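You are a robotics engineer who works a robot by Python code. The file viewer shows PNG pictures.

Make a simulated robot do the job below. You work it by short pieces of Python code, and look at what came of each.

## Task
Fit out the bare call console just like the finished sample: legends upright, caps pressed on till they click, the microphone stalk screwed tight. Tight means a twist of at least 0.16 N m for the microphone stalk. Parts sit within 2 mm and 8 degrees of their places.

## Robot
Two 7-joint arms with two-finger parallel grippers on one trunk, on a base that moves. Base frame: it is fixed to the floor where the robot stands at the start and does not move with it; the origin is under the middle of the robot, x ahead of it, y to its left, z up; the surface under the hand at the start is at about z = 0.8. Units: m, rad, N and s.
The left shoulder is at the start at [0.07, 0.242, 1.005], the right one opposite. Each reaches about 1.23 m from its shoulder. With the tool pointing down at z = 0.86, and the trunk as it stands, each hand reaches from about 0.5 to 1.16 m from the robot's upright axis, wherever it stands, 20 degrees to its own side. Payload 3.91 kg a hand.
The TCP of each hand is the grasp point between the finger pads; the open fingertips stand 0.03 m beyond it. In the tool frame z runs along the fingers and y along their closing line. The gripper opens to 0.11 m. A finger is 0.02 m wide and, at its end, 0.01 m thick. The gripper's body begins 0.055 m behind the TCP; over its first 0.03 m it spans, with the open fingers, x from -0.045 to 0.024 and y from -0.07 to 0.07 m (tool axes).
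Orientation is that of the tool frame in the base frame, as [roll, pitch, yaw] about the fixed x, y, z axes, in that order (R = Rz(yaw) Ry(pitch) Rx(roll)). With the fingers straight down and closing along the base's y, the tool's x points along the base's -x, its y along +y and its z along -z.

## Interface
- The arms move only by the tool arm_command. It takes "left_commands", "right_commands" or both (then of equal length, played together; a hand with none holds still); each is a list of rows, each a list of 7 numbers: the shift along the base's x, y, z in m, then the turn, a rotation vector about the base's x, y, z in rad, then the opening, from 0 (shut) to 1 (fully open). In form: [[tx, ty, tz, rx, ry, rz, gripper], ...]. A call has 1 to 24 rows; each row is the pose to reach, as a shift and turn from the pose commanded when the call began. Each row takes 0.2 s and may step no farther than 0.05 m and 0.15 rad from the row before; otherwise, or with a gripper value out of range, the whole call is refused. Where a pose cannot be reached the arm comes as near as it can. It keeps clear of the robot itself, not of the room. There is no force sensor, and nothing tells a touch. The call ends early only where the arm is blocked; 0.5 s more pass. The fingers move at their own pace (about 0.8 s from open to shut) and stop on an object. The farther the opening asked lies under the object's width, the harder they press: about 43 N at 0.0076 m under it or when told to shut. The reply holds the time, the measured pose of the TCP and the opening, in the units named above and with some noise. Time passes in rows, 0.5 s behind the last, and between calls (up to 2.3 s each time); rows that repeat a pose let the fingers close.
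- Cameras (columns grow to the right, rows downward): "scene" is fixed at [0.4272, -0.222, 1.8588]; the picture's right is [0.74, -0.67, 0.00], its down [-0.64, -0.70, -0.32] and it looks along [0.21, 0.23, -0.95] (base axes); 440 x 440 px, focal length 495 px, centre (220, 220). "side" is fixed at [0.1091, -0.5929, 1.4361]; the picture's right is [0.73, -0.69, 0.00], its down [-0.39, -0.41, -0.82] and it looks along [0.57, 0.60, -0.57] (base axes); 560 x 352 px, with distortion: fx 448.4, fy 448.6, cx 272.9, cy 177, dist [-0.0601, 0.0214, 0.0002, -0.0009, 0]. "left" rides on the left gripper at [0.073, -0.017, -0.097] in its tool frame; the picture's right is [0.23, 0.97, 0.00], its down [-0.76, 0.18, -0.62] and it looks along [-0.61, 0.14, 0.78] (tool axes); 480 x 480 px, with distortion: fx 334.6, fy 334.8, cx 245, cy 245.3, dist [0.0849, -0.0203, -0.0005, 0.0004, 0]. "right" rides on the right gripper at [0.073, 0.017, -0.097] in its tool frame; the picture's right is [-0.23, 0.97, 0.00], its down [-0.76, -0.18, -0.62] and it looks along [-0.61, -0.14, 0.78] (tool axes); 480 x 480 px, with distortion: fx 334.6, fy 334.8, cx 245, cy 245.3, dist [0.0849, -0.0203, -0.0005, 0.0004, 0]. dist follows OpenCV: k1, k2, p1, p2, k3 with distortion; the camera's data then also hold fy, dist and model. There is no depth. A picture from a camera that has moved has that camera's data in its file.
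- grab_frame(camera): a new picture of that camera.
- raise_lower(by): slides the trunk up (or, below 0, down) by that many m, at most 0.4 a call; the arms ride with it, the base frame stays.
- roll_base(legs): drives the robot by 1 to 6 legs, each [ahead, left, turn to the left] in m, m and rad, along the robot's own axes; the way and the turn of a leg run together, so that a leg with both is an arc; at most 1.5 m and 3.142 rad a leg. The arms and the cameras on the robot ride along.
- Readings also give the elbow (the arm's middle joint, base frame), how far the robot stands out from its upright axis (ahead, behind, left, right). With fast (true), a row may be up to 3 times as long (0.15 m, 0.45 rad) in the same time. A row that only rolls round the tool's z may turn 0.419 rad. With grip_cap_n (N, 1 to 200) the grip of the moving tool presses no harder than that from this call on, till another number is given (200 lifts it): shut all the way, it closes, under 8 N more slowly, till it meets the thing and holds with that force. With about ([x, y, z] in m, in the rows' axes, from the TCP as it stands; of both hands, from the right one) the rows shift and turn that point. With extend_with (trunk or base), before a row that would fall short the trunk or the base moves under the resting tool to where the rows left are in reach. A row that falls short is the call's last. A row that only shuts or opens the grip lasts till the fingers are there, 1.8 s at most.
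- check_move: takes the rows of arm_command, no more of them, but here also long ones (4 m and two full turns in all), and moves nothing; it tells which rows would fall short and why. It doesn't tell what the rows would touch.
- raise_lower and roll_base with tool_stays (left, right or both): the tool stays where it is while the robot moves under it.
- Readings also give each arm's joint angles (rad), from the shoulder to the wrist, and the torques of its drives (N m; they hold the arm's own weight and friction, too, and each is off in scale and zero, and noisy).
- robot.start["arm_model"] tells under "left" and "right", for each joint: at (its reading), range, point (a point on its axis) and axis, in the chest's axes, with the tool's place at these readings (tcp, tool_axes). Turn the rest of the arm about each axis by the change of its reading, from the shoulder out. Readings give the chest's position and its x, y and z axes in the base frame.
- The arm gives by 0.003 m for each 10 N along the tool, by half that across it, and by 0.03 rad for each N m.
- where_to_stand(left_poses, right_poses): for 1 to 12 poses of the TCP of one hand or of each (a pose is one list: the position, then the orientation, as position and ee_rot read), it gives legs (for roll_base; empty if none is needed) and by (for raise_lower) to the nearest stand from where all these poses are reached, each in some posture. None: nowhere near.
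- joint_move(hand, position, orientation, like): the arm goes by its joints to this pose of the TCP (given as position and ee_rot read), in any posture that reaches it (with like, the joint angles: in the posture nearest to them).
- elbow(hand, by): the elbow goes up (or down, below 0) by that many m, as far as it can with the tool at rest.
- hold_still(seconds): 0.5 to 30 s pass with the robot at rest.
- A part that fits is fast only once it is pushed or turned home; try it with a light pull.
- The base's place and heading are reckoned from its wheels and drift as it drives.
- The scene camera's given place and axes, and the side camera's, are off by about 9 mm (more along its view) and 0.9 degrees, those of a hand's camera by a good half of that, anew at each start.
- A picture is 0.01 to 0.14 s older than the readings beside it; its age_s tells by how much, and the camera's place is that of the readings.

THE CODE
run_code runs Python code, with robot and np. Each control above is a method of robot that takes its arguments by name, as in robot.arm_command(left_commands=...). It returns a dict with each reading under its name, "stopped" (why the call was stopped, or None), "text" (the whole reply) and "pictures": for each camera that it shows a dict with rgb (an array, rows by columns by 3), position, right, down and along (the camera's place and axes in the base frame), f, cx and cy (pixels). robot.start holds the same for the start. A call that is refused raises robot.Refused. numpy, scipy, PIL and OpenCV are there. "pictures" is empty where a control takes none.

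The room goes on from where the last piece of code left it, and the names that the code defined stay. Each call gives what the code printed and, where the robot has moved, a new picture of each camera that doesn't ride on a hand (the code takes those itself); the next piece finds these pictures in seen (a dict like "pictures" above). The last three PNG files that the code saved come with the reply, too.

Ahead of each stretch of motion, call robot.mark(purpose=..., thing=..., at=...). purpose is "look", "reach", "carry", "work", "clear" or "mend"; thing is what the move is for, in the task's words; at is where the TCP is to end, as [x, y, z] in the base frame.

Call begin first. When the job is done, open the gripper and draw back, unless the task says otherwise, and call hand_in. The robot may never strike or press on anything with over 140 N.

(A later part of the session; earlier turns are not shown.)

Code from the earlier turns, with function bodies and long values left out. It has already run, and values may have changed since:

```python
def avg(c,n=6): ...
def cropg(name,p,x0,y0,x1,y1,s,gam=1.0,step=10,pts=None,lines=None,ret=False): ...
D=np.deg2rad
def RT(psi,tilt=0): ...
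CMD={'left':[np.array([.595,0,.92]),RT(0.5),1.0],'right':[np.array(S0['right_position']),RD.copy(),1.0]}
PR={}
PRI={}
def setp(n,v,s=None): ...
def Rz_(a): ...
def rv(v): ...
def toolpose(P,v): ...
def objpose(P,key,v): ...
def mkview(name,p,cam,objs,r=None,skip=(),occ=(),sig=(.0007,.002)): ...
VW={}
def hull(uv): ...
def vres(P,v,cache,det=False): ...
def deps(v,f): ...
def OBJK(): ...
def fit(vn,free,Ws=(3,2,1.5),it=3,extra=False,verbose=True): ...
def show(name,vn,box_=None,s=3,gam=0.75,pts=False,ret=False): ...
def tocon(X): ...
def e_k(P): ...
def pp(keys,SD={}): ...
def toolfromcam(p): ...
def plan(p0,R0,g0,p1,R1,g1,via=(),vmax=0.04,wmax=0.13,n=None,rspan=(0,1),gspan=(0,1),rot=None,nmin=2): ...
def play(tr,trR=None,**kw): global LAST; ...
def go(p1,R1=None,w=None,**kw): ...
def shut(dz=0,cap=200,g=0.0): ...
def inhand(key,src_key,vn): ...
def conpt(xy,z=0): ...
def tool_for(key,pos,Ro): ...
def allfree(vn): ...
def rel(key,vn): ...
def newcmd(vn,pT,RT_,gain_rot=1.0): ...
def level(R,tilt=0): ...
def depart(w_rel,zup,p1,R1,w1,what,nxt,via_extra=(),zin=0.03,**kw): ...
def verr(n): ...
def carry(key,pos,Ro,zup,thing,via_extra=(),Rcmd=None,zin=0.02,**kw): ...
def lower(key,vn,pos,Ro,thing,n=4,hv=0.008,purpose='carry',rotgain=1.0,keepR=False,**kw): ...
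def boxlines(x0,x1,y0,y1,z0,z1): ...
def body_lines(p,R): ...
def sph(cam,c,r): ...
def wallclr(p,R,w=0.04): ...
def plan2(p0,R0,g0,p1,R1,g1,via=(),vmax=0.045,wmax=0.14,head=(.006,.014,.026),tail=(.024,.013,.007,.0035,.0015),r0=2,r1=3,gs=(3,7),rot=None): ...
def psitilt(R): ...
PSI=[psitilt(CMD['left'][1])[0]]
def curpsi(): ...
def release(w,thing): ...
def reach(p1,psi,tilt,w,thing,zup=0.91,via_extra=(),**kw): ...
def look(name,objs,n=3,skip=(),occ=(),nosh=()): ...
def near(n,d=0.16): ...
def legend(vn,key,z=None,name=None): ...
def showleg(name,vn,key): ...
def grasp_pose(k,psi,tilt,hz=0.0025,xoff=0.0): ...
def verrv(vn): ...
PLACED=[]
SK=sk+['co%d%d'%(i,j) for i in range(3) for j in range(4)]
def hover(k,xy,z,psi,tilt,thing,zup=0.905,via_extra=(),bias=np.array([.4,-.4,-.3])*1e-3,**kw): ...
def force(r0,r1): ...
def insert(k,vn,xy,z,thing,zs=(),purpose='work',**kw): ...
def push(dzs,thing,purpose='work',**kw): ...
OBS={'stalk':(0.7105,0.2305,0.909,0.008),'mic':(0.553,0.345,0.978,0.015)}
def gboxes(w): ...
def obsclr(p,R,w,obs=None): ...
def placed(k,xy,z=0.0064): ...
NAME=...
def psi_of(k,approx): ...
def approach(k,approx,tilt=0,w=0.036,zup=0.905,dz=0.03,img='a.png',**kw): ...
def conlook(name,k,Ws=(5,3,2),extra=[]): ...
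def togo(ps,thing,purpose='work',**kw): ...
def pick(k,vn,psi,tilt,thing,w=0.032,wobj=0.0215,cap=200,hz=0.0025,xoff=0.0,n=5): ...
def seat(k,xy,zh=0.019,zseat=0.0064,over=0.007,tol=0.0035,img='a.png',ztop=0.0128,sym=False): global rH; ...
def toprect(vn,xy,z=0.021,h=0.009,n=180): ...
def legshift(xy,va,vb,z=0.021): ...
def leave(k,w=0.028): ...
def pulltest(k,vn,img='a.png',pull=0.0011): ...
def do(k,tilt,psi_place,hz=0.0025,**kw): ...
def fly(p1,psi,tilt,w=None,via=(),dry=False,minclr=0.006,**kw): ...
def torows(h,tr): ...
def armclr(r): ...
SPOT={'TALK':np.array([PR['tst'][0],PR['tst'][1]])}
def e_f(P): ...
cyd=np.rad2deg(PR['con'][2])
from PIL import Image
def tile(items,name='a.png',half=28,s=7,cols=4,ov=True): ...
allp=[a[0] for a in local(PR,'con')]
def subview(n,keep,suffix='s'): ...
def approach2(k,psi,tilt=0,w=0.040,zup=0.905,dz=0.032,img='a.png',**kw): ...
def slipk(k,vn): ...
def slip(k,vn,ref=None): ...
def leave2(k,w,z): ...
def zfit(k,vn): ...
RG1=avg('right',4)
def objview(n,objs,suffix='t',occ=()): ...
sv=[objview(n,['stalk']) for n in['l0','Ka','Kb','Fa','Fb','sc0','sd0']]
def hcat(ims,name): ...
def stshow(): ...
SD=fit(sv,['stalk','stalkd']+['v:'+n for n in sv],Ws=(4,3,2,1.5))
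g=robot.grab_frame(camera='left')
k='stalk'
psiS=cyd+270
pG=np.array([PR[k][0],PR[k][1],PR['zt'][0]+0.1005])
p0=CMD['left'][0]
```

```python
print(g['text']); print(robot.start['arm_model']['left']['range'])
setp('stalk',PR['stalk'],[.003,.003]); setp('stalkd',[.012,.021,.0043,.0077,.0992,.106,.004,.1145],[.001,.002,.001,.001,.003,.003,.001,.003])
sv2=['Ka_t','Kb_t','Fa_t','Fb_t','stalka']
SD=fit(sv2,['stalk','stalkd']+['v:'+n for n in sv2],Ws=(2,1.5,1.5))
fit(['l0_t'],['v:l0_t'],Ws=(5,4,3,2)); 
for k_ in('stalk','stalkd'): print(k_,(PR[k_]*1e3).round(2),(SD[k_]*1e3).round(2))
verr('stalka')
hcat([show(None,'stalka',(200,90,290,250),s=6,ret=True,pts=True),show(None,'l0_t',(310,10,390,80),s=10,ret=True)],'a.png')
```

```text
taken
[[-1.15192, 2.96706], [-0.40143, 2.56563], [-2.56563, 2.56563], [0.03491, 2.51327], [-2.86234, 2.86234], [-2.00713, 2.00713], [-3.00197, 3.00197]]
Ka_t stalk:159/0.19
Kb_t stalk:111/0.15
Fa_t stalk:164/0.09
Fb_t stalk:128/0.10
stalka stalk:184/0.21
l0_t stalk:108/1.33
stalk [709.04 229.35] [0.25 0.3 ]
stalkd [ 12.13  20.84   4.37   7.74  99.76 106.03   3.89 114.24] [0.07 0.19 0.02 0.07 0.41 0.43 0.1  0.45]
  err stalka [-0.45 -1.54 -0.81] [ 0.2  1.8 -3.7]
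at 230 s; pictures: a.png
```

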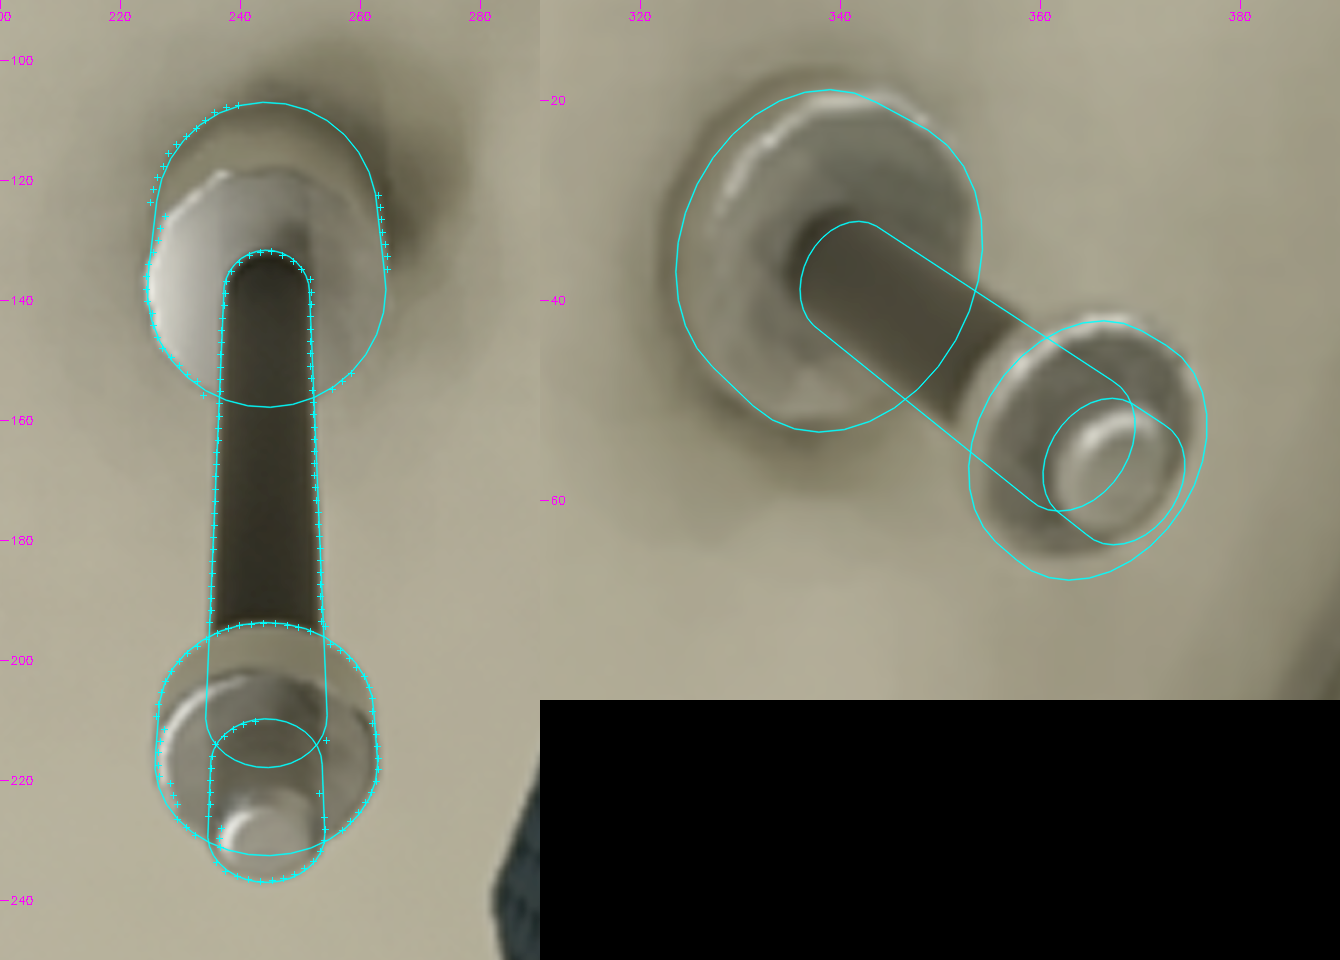

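```python
R=RT(psiS,0); pG=np.array([PR[k][0],PR[k][1],PR['zt'][0]+0.103]); p1=pG-verrv('stalka')*[0.5,0.5,0.3]
robot.mark(purpose='reach',thing=NAME[k],at=p1.tolist())
p0,R0,g0=CMD['left']; tr=plan(p0,R0,g0,p1,R,0.026/0.11,n=5,via=[p1+(p0-p1)*[0.1,0.1,0.6]],rspan=(0,0.6))
r=play(tr+[(p1,R,0.0)],grip_cap_n=200); print(r['left_grip_width'])
setp('stalk@g',PR[k],[.004,.004]); v=look('stalkb',['stalk@g'])
fit(['stalkb'],['v:stalkb','stalk@g'],Ws=(4,2,1.5)); verr('stalkb'); print((PR['stalk@g']-PR['stalk'])*1e3); inhand('stalk@h','stalk@g','stalkb')
show('a.png','stalkb',(160,100,340,360),s=4,pts=True)
```

```text
0.0144
stalkb t 231.8 meas-cmd [ 0.5 -0.6  0.4] w 0.0144 tq [45.65, -12.0, 16.43, -4.02, 0.29, -0.6, -0.63] elbz 1.1838
stalkb stalk@g:127/0.41
  err stalkb [ 0.54 -0.61 -0.55] [ 0.6 -0.8 -3.1]
[0.10804883 0.75400527]
stalk@h [  0.49  -0.77 102.69] [[0.061, 0.998, 0.001], [0.998, -0.061, 0.001], [0.001, 0.001, -1.0]]
at 232 s; pictures: scene, side, a.png
```

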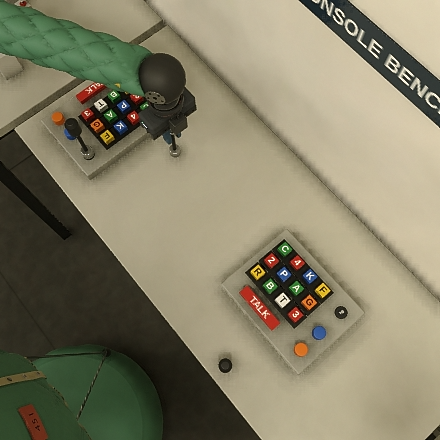

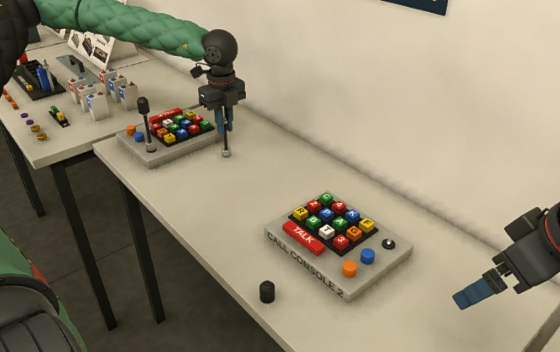

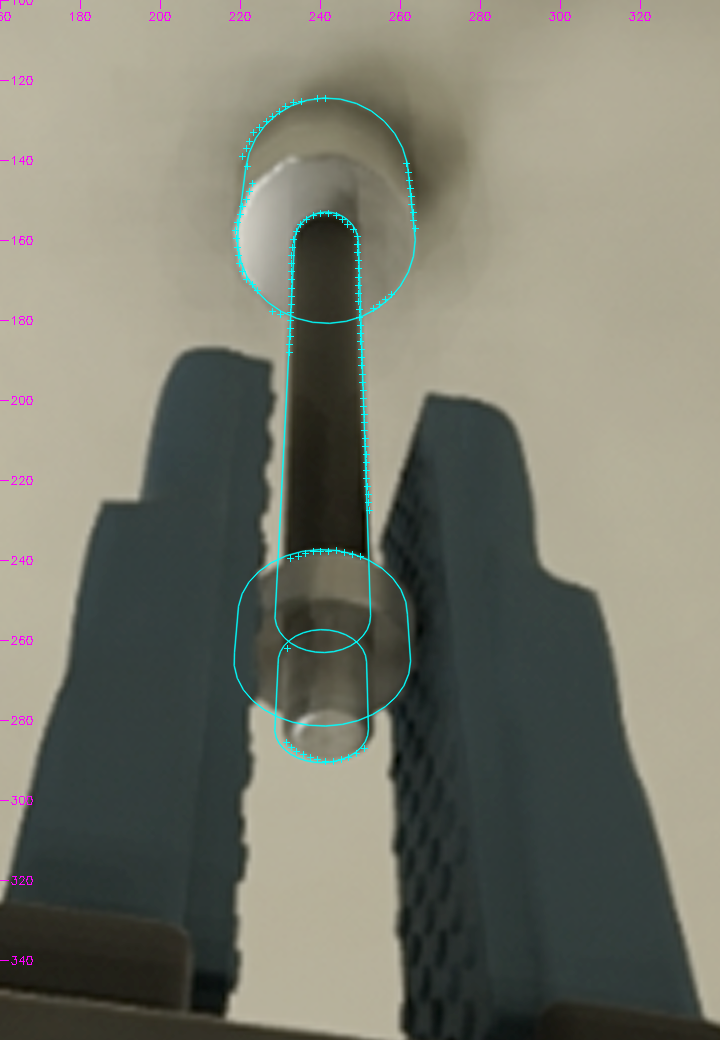

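```python
PR['stalk@h'][1]=0; PRI['stalk@h'][0][1]=0; SPOT['stalk']=PR['mic'].copy(); xy=SPOT[k]
psiS=265.0
hover(k,xy,0.021,psiS,0,NAME[k],zup=0.985)
rH=LAST; v=conlook(k+'c',k); print(LAST['left_joint angles'])
def refit_hand(k,vn,sig=(.001,.001,.0003,.02,.02,1e-5)):
    n=objview(vn,[k+'@h'],'h'); setp(k+'@h',PR[k+'@h'],sig); fit([n],[k+'@h'],Ws=(3,2,1.5))
    p,R=toolpose(PR,VW[vn]); po,Ro=objpose(PR,k+'@h',VW[vn]); a=R.T@(po-p); b=R.T@(po+Ro[:,2]*0.103-p); print('  in hand: foot',(a*1e3).round(2),'collar',(b*1e3).round(2)); return n
n=refit_hand(k,k+'c'); e,a=rel(k+'@h',k+'c'); show('a.png',k+'c',s=3)
```

```text
rows 20 wall 0.1257 obst 0.1115
stalkc t 236.3 meas-cmd [ 0.6 -0.3 -0.4] w 0.0144 tq [54.98, 6.97, 15.57, -7.3, 0.29, -0.65, -0.75] elbz 1.2386
stalkc con:35/0.23 G@c:47/0.18 3@c:26/1.47 F@c:64/0.48 ko@c:64/0.26 kb@c:67/0.17 s1@c:53/0.24 s2@c:43/0.11 s3@c:49/0.25
  err stalkc [ 0.79 -0.89 -0.47] [ 1.2  0.1 -2.1]
[2.037, -0.031, -1.864, 1.442, -1.063, 1.353, 2.831]
stalkc_h stalk@h:133/0.25
  in hand: foot [  0.45  -1.15 103.  ] collar [ 0.47 -0.21  0.  ]
rel stalk@h stalkc [  38.26 -114.35   20.52] [0.09 0.53 1.75]
at 236 s; pictures: scene, side, a.png
```

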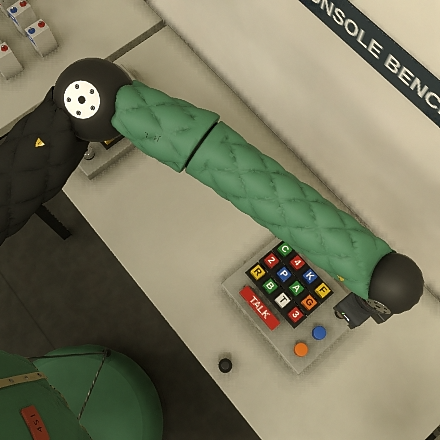

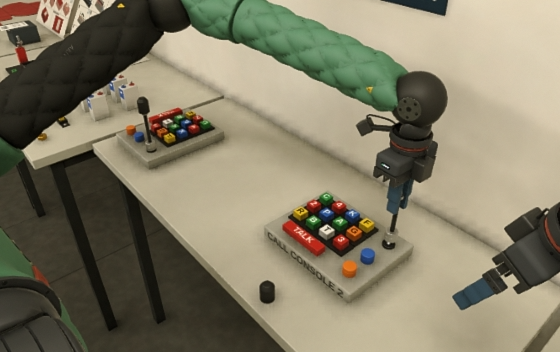

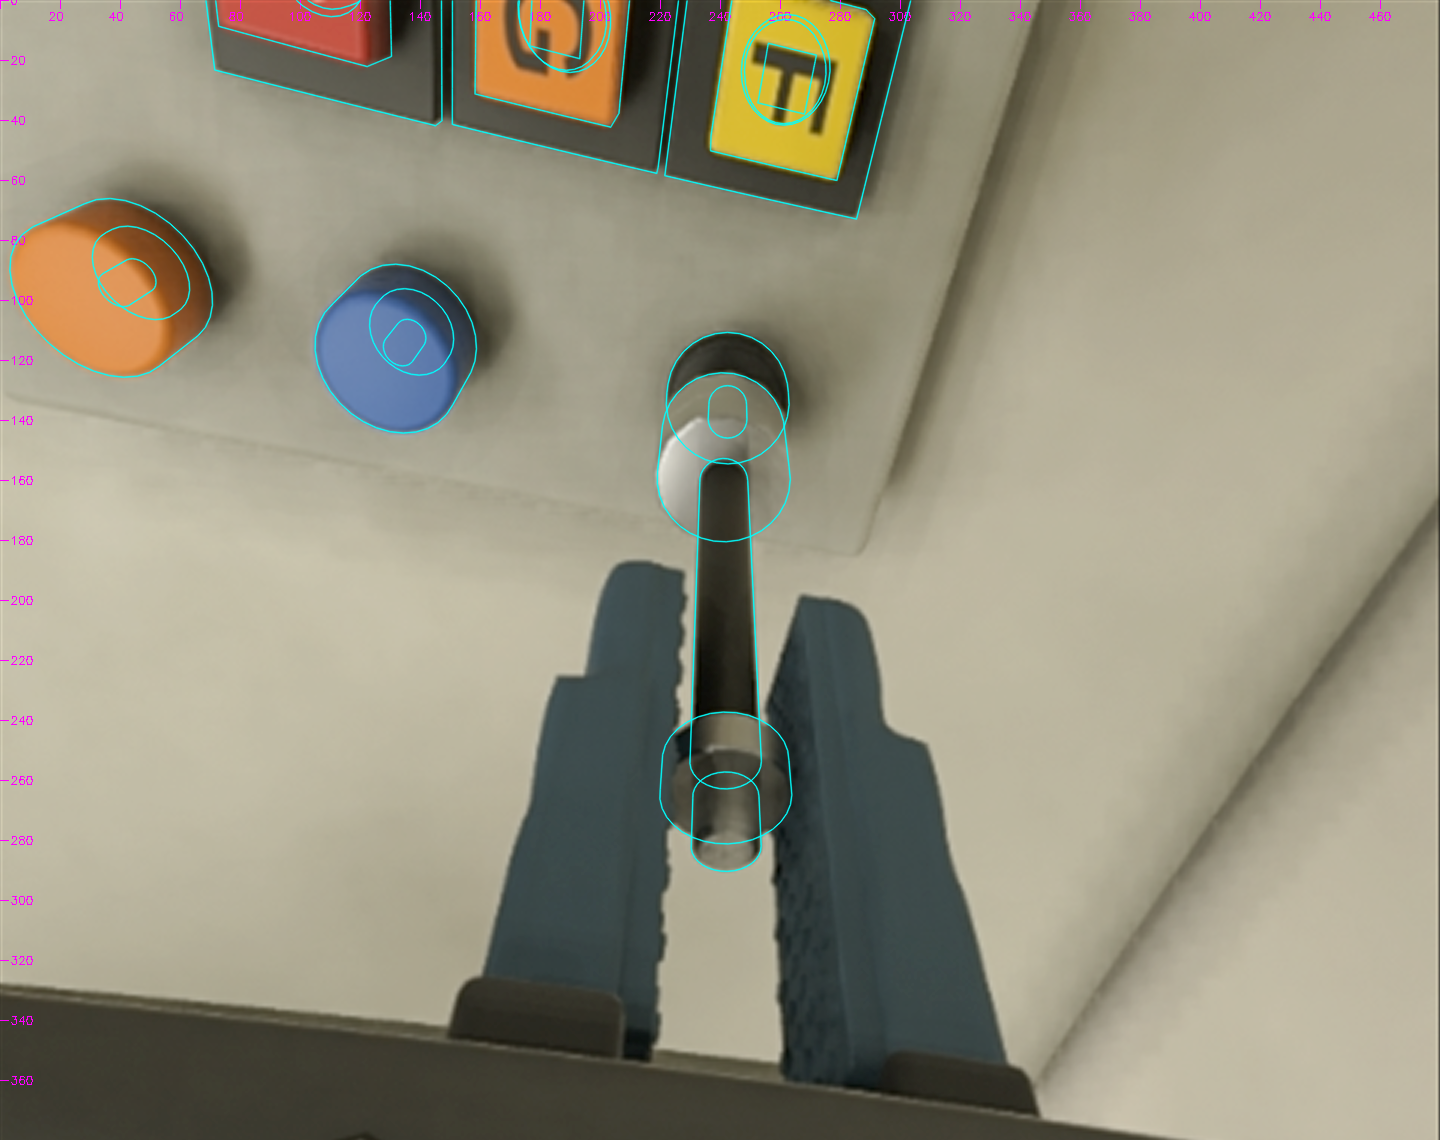

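```python
p_,R_=toolpose(PR,VW['stalkc']); po,Ro=objpose(PR,'stalk@h',VW['stalkc'])
FOOT=R_.T@(po-p_); U=R_.T@Ro[:,2]; Cfix=rv(np.cross(U,[0,0,-1.])); print(FOOT,U,Cfix@U)
BIAS=verrv('stalkc').copy()
def stalkpose(psi,z,bias=None):
    R=RT(psi)@Cfix; return conpt(PR['mic'],z)-R@FOOT-(BIAS if bias is None else bias),R
tr=[stalkpose(psiS,z)+(0.0,) for z in(0.0175,0.0145,0.012,0.0095,0.007)]
robot.mark(purpose='carry',thing=NAME[k],at=tr[-1][0].tolist()); r=play(tr); F=force(rH,r)
v=conlook('stalkd_',k,Ws=(7,4,2)); old=PR['stalk@h'].copy(); refit_hand(k,'stalkd_'); e,a=rel(k+'@h','stalkd_'); show('a.png','stalkd_',(120,40,360,320),s=4)
def rshot(name='b.png'):
    im=avg('right')['rgb'][60:300,120:400][::-1,::-1]; Image.fromarray(np.ascontiguousarray(im).astype(np.uint8)).resize((1120,960),Image.BICUBIC).save(name)
rshot()
```

```text
[ 0.00045202 -0.00114855  0.10300061] [ 1.47245515e-04  9.08052147e-03 -9.99958760e-01] [ 2.02415005e-09  1.24827829e-07 -1.00000000e+00]
  F [-0.7 -0.  16. ]
stalkd_ t 237.5 meas-cmd [ 1.3 -1.3  7.6] w 0.0144 tq [44.55, 3.41, 8.21, -4.2, 0.25, -0.58, -0.8] elbz 1.2379
stalkd_ con:35/0.34 G@c:52/0.19 3@c:25/1.06 F@c:67/0.44 ko@c:47/0.33 kb@c:63/0.14 s1@c:56/0.28 s2@c:44/0.15 s3@c:50/0.23
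  err stalkd_ [ 1.02 -1.07  7.24] [-3.4  3.7 -1.3]
stalkd__h stalk@h:139/0.24
  in hand: foot [  0.47  -1.14 103.19] collar [ 0.31 -0.18  0.19]
rel stalk@h stalkd_ [  38.88 -114.52   14.52] [-0.1   0.21  1.79]
at 238 s; pictures: scene, side, a.png, b.png
```

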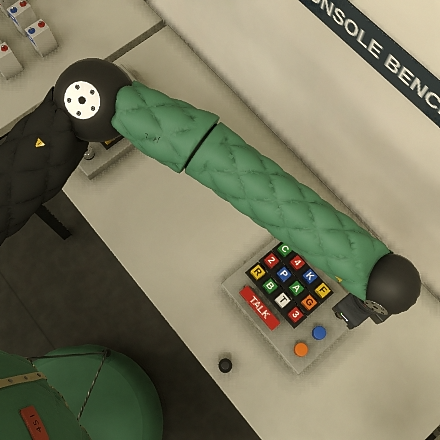

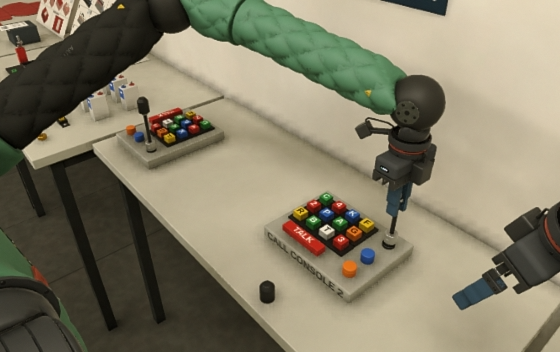

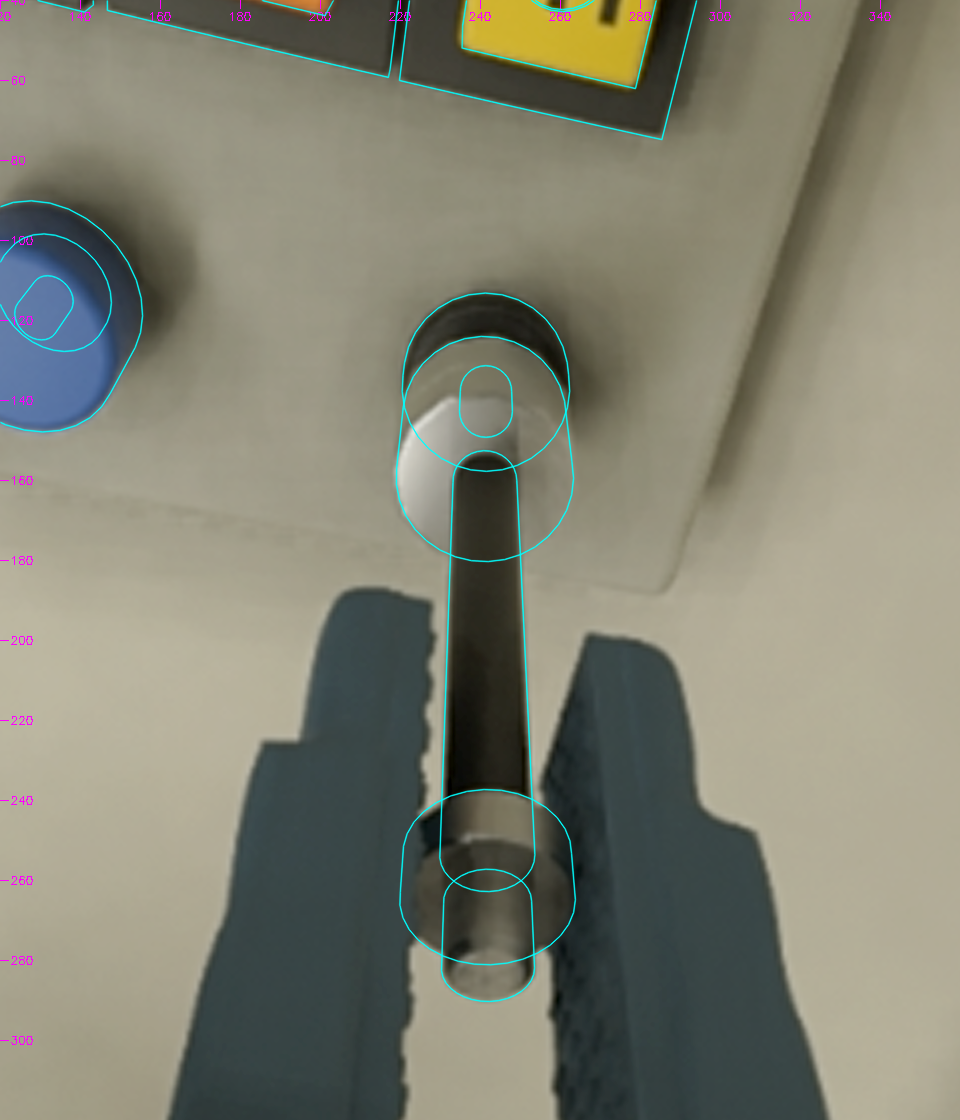

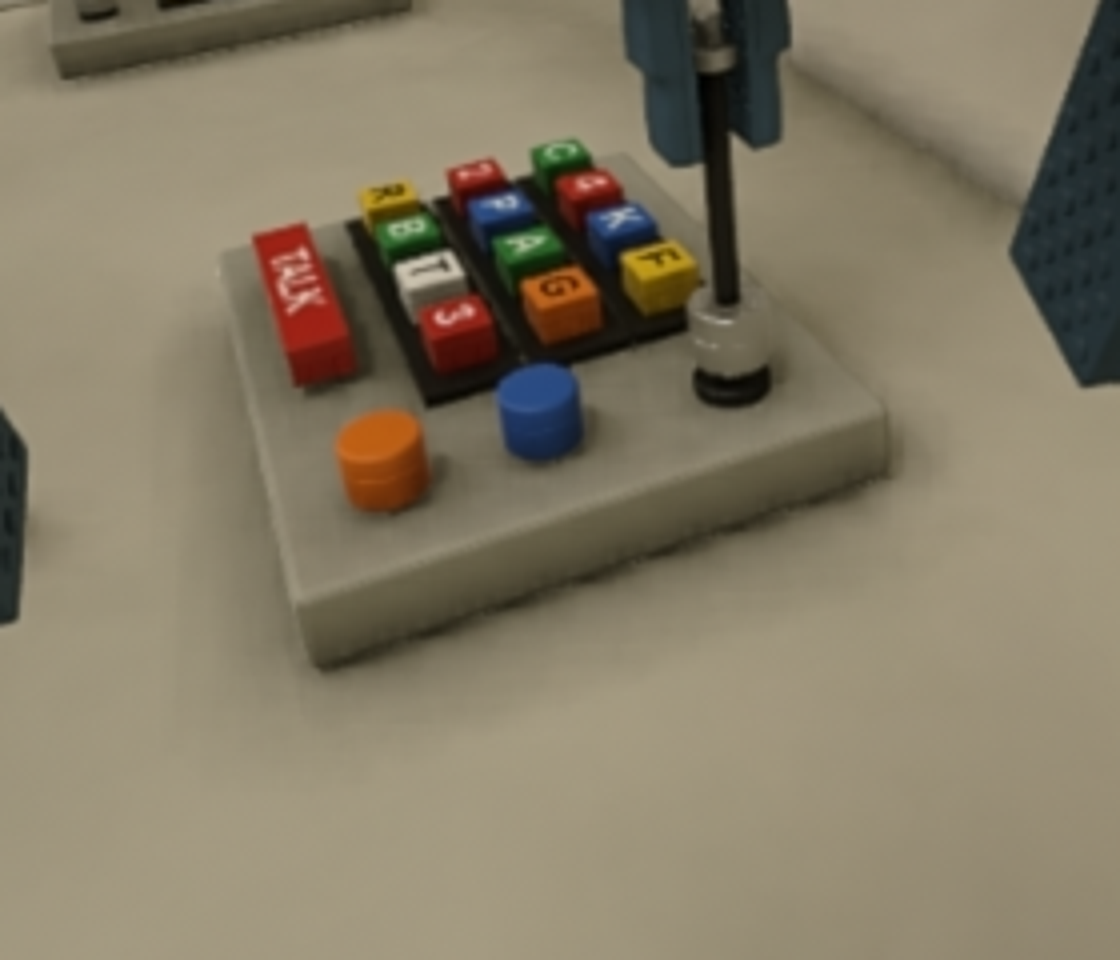

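```python
print([q for q in PR if q.startswith(('cal:','eb:'))],[n for n,v in VW.items() if v['cam']=='right'])
ALLC=['con']+[q+'@c' for q in PLACED]+['s1@c','s2@c','s3@c']
def rview(name,p=None,extra=(),occ=(),cam='right',n=6):
    p=avg(cam,n) if p is None else p
    skp=SK+[a for a in allp if a[:2] in('st','co')]+['shbb','shob']
    return mkview(name,p,cam,ALLC+list(extra),skip=skp,occ=occ)
if 'cal:right' not in PR: setp('cal:right',np.zeros(6),[.006]*3+[.012]*3)
if 'eb:right' not in PR: setp('eb:right',[-.12],[.1])
v=rview('rg1',RG1); v['objs']=[q for q in v['objs'] if q not in('kb@c',)]
show('a.png','rg1',(130,130,370,310),s=6)
```

```text
['cal:scene', 'eb:scene', 'cal:side', 'eb:side', 'cal:left', 'eb:left', 'cal:right', 'eb:right'] ['r0']
at 238 s; pictures: a.png
```

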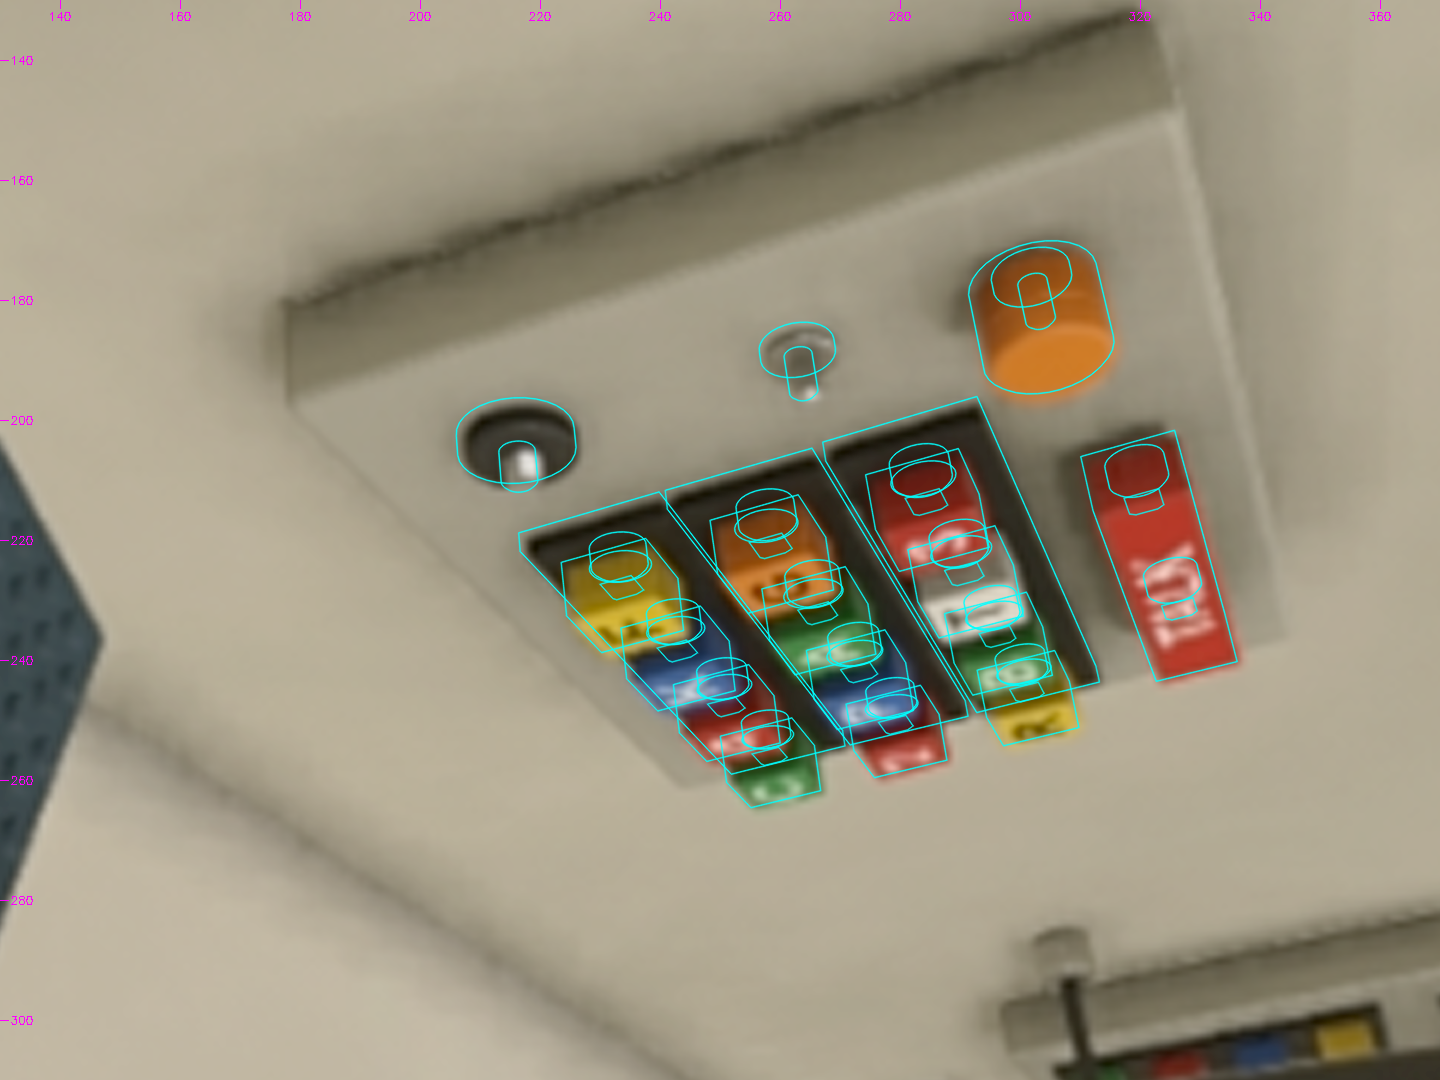

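```python
PRI['cal:right']=(PR['cal:right'].copy(),np.array([.004]*3+[.01]*3))
e,a=rel(k+'@h','stalkd_'); setp('stalk@c',list(e)+[a[0],a[1],0],[.003,.003,.003,.02,.02,1e-5])
v=rview('rg2',extra=['stalk@c'],n=10); v['skip']|={'peg','collar'}
v['mask']=[[(195,262),(260,262),(260,330),(195,330)]]
fit(['rg2'],['cal:right','eb:right'],Ws=(2,2,1.5)); 
vl=dict(VW['stalkd_']); vl['name']='sdl'; vl['objs']=VW['stalkd_']['objs']+['stalk@c']; vl['occ']=[]; VW['sdl']=vl; setp('v:sdl',PR['v:stalkd_'],[.001]*3+[.003]*3)
SD=fit(['rg2','sdl'],['cal:right','v:sdl','stalk@c'],Ws=(2,1.5,1.5)); print((PR['stalk@c']*1e3).round(2),(SD['stalk@c']*1e3).round(2),PR['eb:right'])
hcat([show(None,'rg2',(190,185,250,275),s=10,ret=True,pts=True),cropg(None,VW['rg2'],190,185,250,275,10,.75,20,ret=True)],'a.png')
```

```text
rel stalk@h stalkd_ [  38.88 -114.52   14.52] [-0.1   0.21  1.79]
rg2 con:18/0.33 C@c:12/0.50 K@c:12/0.22 2@c:9/0.30 T@c:20/0.54 G@c:17/0.31 3@c:9/0.31 B@c:13/0.50 F@c:11/0.31 A@c:5/0.49 P@c:5/0.72 TALK@c:39/0.33 4@c:6/0.19 R@c:10/0.58 ko@c:37/0.37 kb@c:38/0.70 s1@c:6/0.26 s2@c:32/0.31 s3@c:13/0.19 stalk@c:58/0.39
rg2 con:17/0.16 C@c:12/0.54 K@c:12/0.27 2@c:9/0.35 T@c:20/0.58 G@c:17/0.28 3@c:9/0.21 B@c:13/0.41 F@c:12/0.27 A@c:5/0.49 P@c:5/0.72 TALK@c:38/0.29 4@c:6/0.21 R@c:10/0.59 ko@c:37/0.37 kb@c:38/0.52 s1@c:6/0.15 s2@c:33/0.26 s3@c:15/0.65 stalk@c:60/0.18
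sdl con:35/0.28 G@c:52/0.09 3@c:22/0.56 F@c:66/0.36 ko@c:47/0.32 kb@c:63/0.15 s1@c:55/0.23 s2@c:44/0.13 s3@c:49/0.20 stalk@c:134/0.30
[  38.95 -115.05   12.93    2.1     5.01   -0.  ] [0.07 0.1  0.21 2.26 1.81 0.01] [-0.09476499]
at 238 s; pictures: a.png
```

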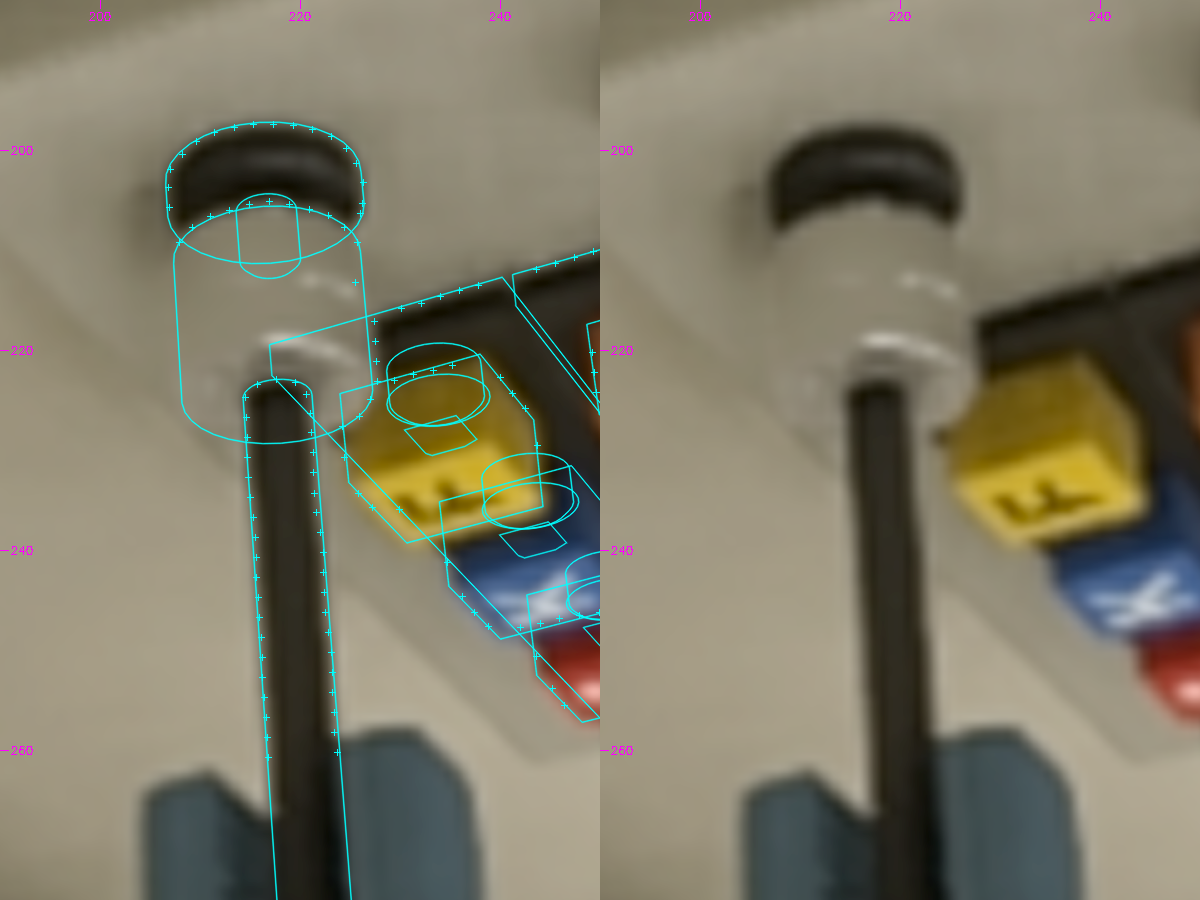

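```python
Rc=Rz_(PR['con'][2]); d=Rc@(PR['stalk@c'][:3]-e); R_=RT(psiS)@Cfix
FOOT=FOOT+R_.T@d; PR['stalk@h'][:3]=PR['stalk@h'][:3]+R_.T@d; BIAS[:2]+=(Rc@np.r_[e[:2]-PR['mic'],0])[:2]; print(FOOT,BIAS)
pc=CMD['left'][0]; pn=stalkpose(psiS,0.0145)[0]; print('shift',(pn-pc)*1e3)
tr=[(np.r_[pc[:2],pn[2]-0.001],R_,0.0)]+[stalkpose(psiS,z)+(0.0,) for z in(0.015,0.0142,0.0125,0.0105,0.0085)]
robot.mark(purpose='carry',thing=NAME[k],at=tr[-1][0].tolist()); r=play(tr); F=force(rH,r)
def stalklook(name,img='a.png'):
    v=conlook(name,'stalk',Ws=(7,4,2)); e,a=rel('stalk@h',name); setp('stalk@c',list(e)+[a[0],a[1],0],[.003,.003,.003,.02,.02,1e-5])
    vr=rview(name+'r',extra=['stalk@c'],n=8); vr['skip']|={'peg','collar','micp'}; vr['mask']=[[(195,255),(260,255),(260,330),(195,330)]]; vr['p0']=VW['rg2']['p0']; vr['R0']=VW['rg2']['R0']
    vl=dict(VW[name]); vl['name']=name+'l'; vl['objs']=VW[name]['objs']+['stalk@c']; vl['occ']=[]; VW[name+'l']=vl; setp('v:'+name+'l',PR['v:'+name],[.001]*3+[.003]*3)
    fit([name+'r',name+'l'],['cal:right','v:'+name+'l','stalk@c'],Ws=(2,1.5,1.5),verbose=False); print('  TRI',(PR['stalk@c']*1e3).round(2),'cal',(PR['cal:right']*1e3).round(1))
    hcat([show(None,name+'l',(120,60,360,320),s=3,ret=True),show(None,name+'r',(190,185,250,275),s=9,ret=True),cropg(None,vr,190,185,250,275,9,.75,20,ret=True)],img)
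print((PR['cal:right']*1e3).round(1)); stalklook('st2')
```

```text
[-8.05434097e-05 -1.07736434e-03  1.04591252e-01] [ 0.00064665 -0.00140174 -0.00047294]
shift [0.10809968 1.04908275 9.09001127]
  F [-0.3  0.1 -1.3]
[ -6.3  -2.5   0.1 -12.4   4.4   3.3]
st2 t 239.0 meas-cmd [ 0.6 -0.5 -0.1] w 0.0145 tq [54.76, 7.86, 16.44, -8.36, 0.37, -0.65, -0.79] elbz 1.236
st2 con:29/0.32 G@c:57/0.22 3@c:30/1.38 F@c:77/0.40 ko@c:54/0.43 kb@c:67/0.16 s1@c:59/0.38 s2@c:47/0.15 s3@c:53/0.25
  err st2 [ 0.48 -0.52  0.15] [-2.7  4.1 -3.9]
rel stalk@h st2 [  38.38 -113.42    8.94] [-0.06  0.24  1.64]
  TRI [  38.88 -113.39    9.03    2.59    1.41   -0.  ] cal [ -5.5  -3.1   0.2 -13.2   2.5   4.5]
at 239 s; pictures: scene, side, a.png
```

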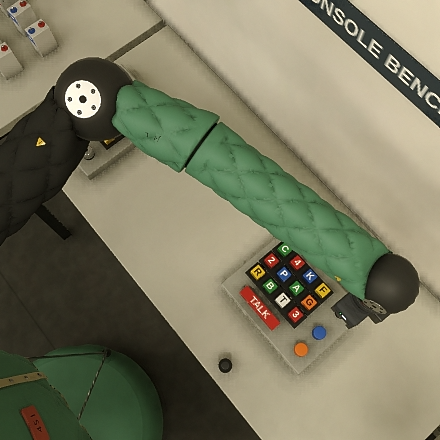

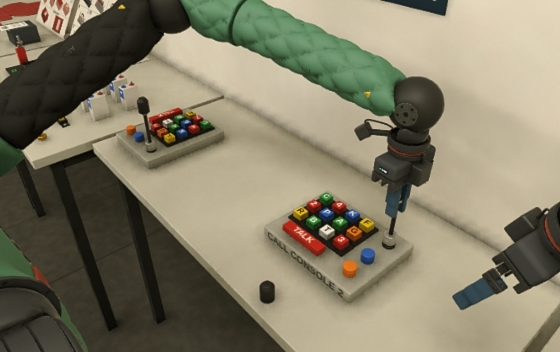

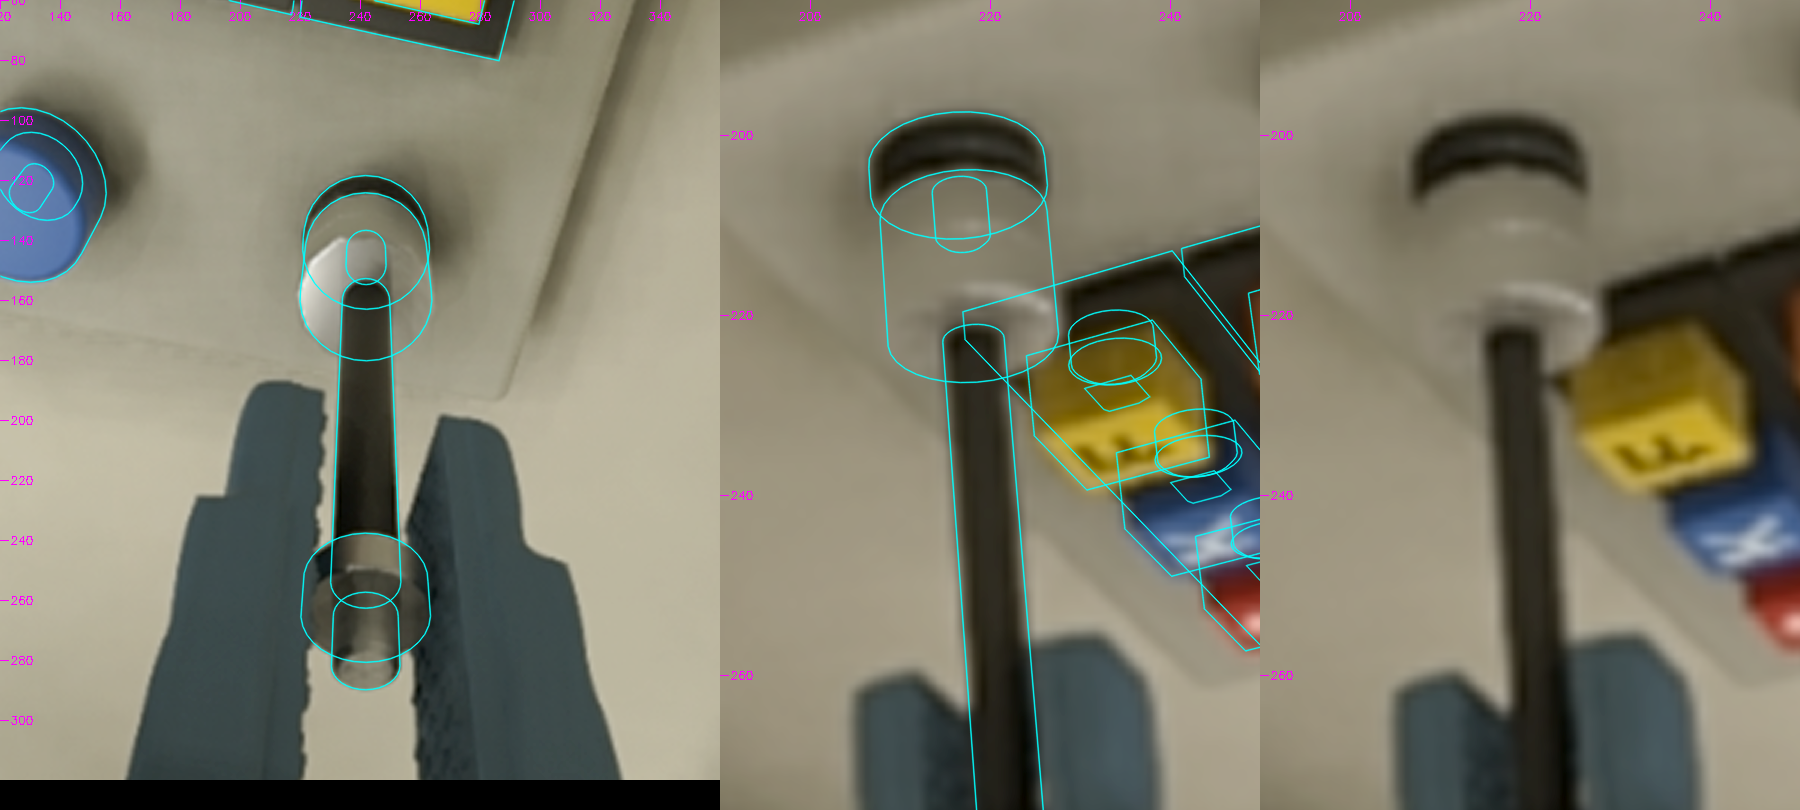

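```python
BIAS[:2]+=np.array([-0.0002,0.0005]); BIAS[2]=0
tr=[stalkpose(psiS,z)+(0.0,) for z in(0.0065,0.005,0.0038)]
robot.mark(purpose='work',thing=NAME[k],at=tr[-1][0].tolist()); r=play(tr); F=force(rH,r); stalklook('st3')
```

```text
F [-1.2  2.5 13.7]
st3 t 239.9 meas-cmd [ 0.3 -0.   5.1] w 0.0144 tq [46.42, 3.07, 10.19, -4.25, 0.07, -1.2, -0.71] elbz 1.2332
st3 con:30/0.38 G@c:57/0.22 3@c:29/1.39 F@c:77/0.41 ko@c:53/0.42 kb@c:68/0.14 s1@c:59/0.37 s2@c:47/0.14 s3@c:52/0.26
  err st3 [ 0.3  -0.07  5.32] [-2.7  4.2 -3.9]
rel stalk@h st3 [  38.39 -113.47    8.93] [-0.06  0.24  1.64]
  TRI [  38.87 -113.4     9.      2.74    1.47   -0.  ] cal [ -5.3  -2.9   0.1 -13.1   2.8   4.7]
at 240 s; pictures: scene, side, a.png
```

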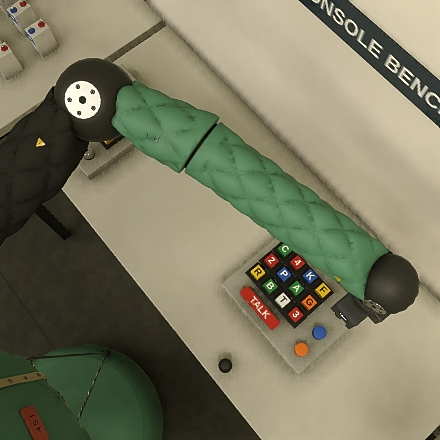

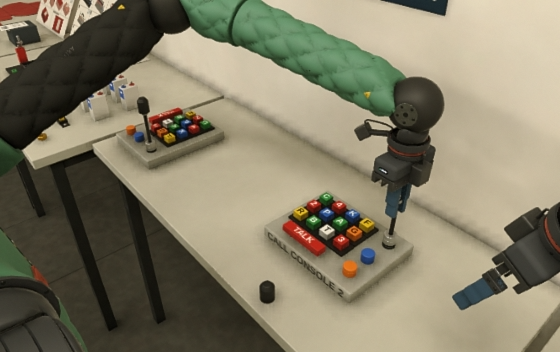

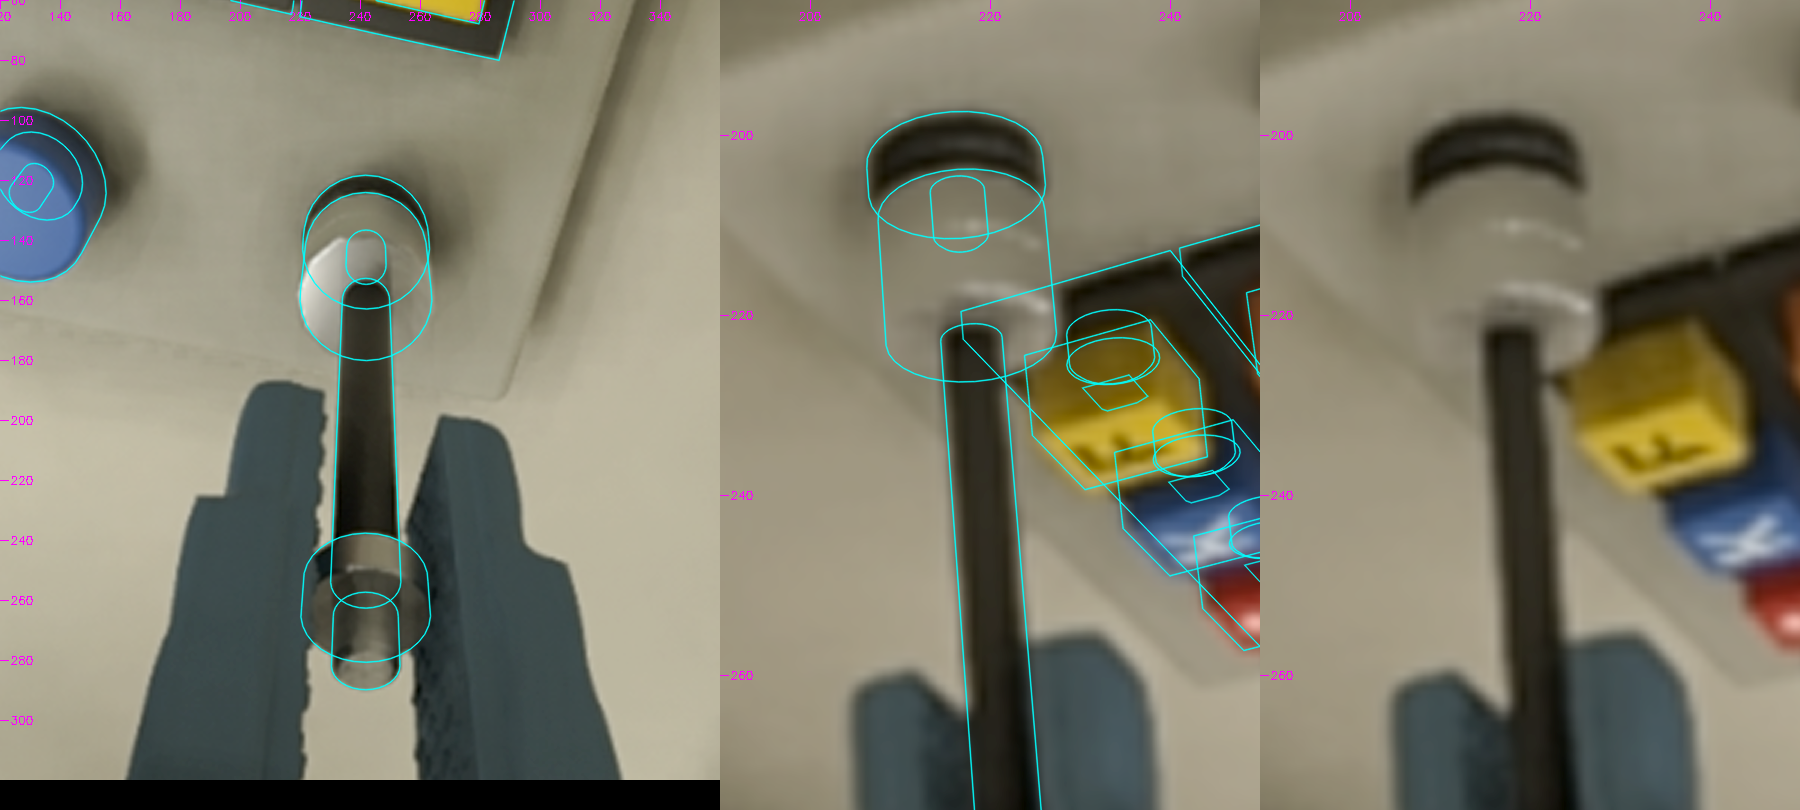

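```python
BIAS[:2]+=np.array([0.0003,-0.0005])
def screw(psi1,z0,z1,step=0.147,ramp=(.05,.10),tailr=(.10,.05),**kw):
    ps0=PSI[0]; tot=D(ps0-psi1); n=max(int(np.ceil((tot-sum(ramp)-sum(tailr))/step)),0)
    d=np.r_[ramp,np.full(n,step),tailr]; d=d*tot/d.sum(); u=np.cumsum(d)/tot
    tr=[stalkpose(ps0+(psi1-ps0)*a,z0+(z1-z0)*a)+(0.0,) for a in u]
    robot.mark(purpose='work',thing=NAME['stalk'],at=tr[-1][0].tolist()); r=play(tr,**kw); PSI[0]=psi1; print('rows',len(tr),r['stopped'],r['left_joint angles'],'arm',armclr(r)); return r
print(PSI); r=screw(85,0.0062,0.0045); F=force(rH,r); stalklook('st4')
```

```text
[265.0]
rows 24 None [1.801, 0.007, -1.592, 1.449, -1.344, 1.574, -0.216] arm 0.118
  F [ 7.  -2.6  4.8]
st4 t 245.1 meas-cmd [-0.1 -1.9  5.1] w 0.0145 tq [51.27, 2.75, 14.24, -0.45, 0.54, 0.45, -0.66] elbz 1.1264
st4 con:30/0.25 K@c:1/0.17 2@c:17/0.26 T@c:8/0.26 G@c:5/0.27 3@c:22/0.55 P@c:12/0.31 TALK@c:68/0.24 ko@c:62/0.38 kb@c:65/0.29 s1@c:2/0.07 s2@c:38/0.15 s3@c:17/0.17
  err st4 [ 1.05 -1.88  3.98] [ 0.3 -2.5 -0.1]
rel stalk@h st4 [  39.59 -114.42    8.29] [ 8.0000e-02  1.5000e-01 -1.7814e+02]
  TRI [  39.23 -114.72    8.93   -3.52   -1.58    0.  ] cal [ -6.9  -1.7  -1.1 -10.2   4.7   7.2]
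at 245 s; pictures: scene, side, a.png
```

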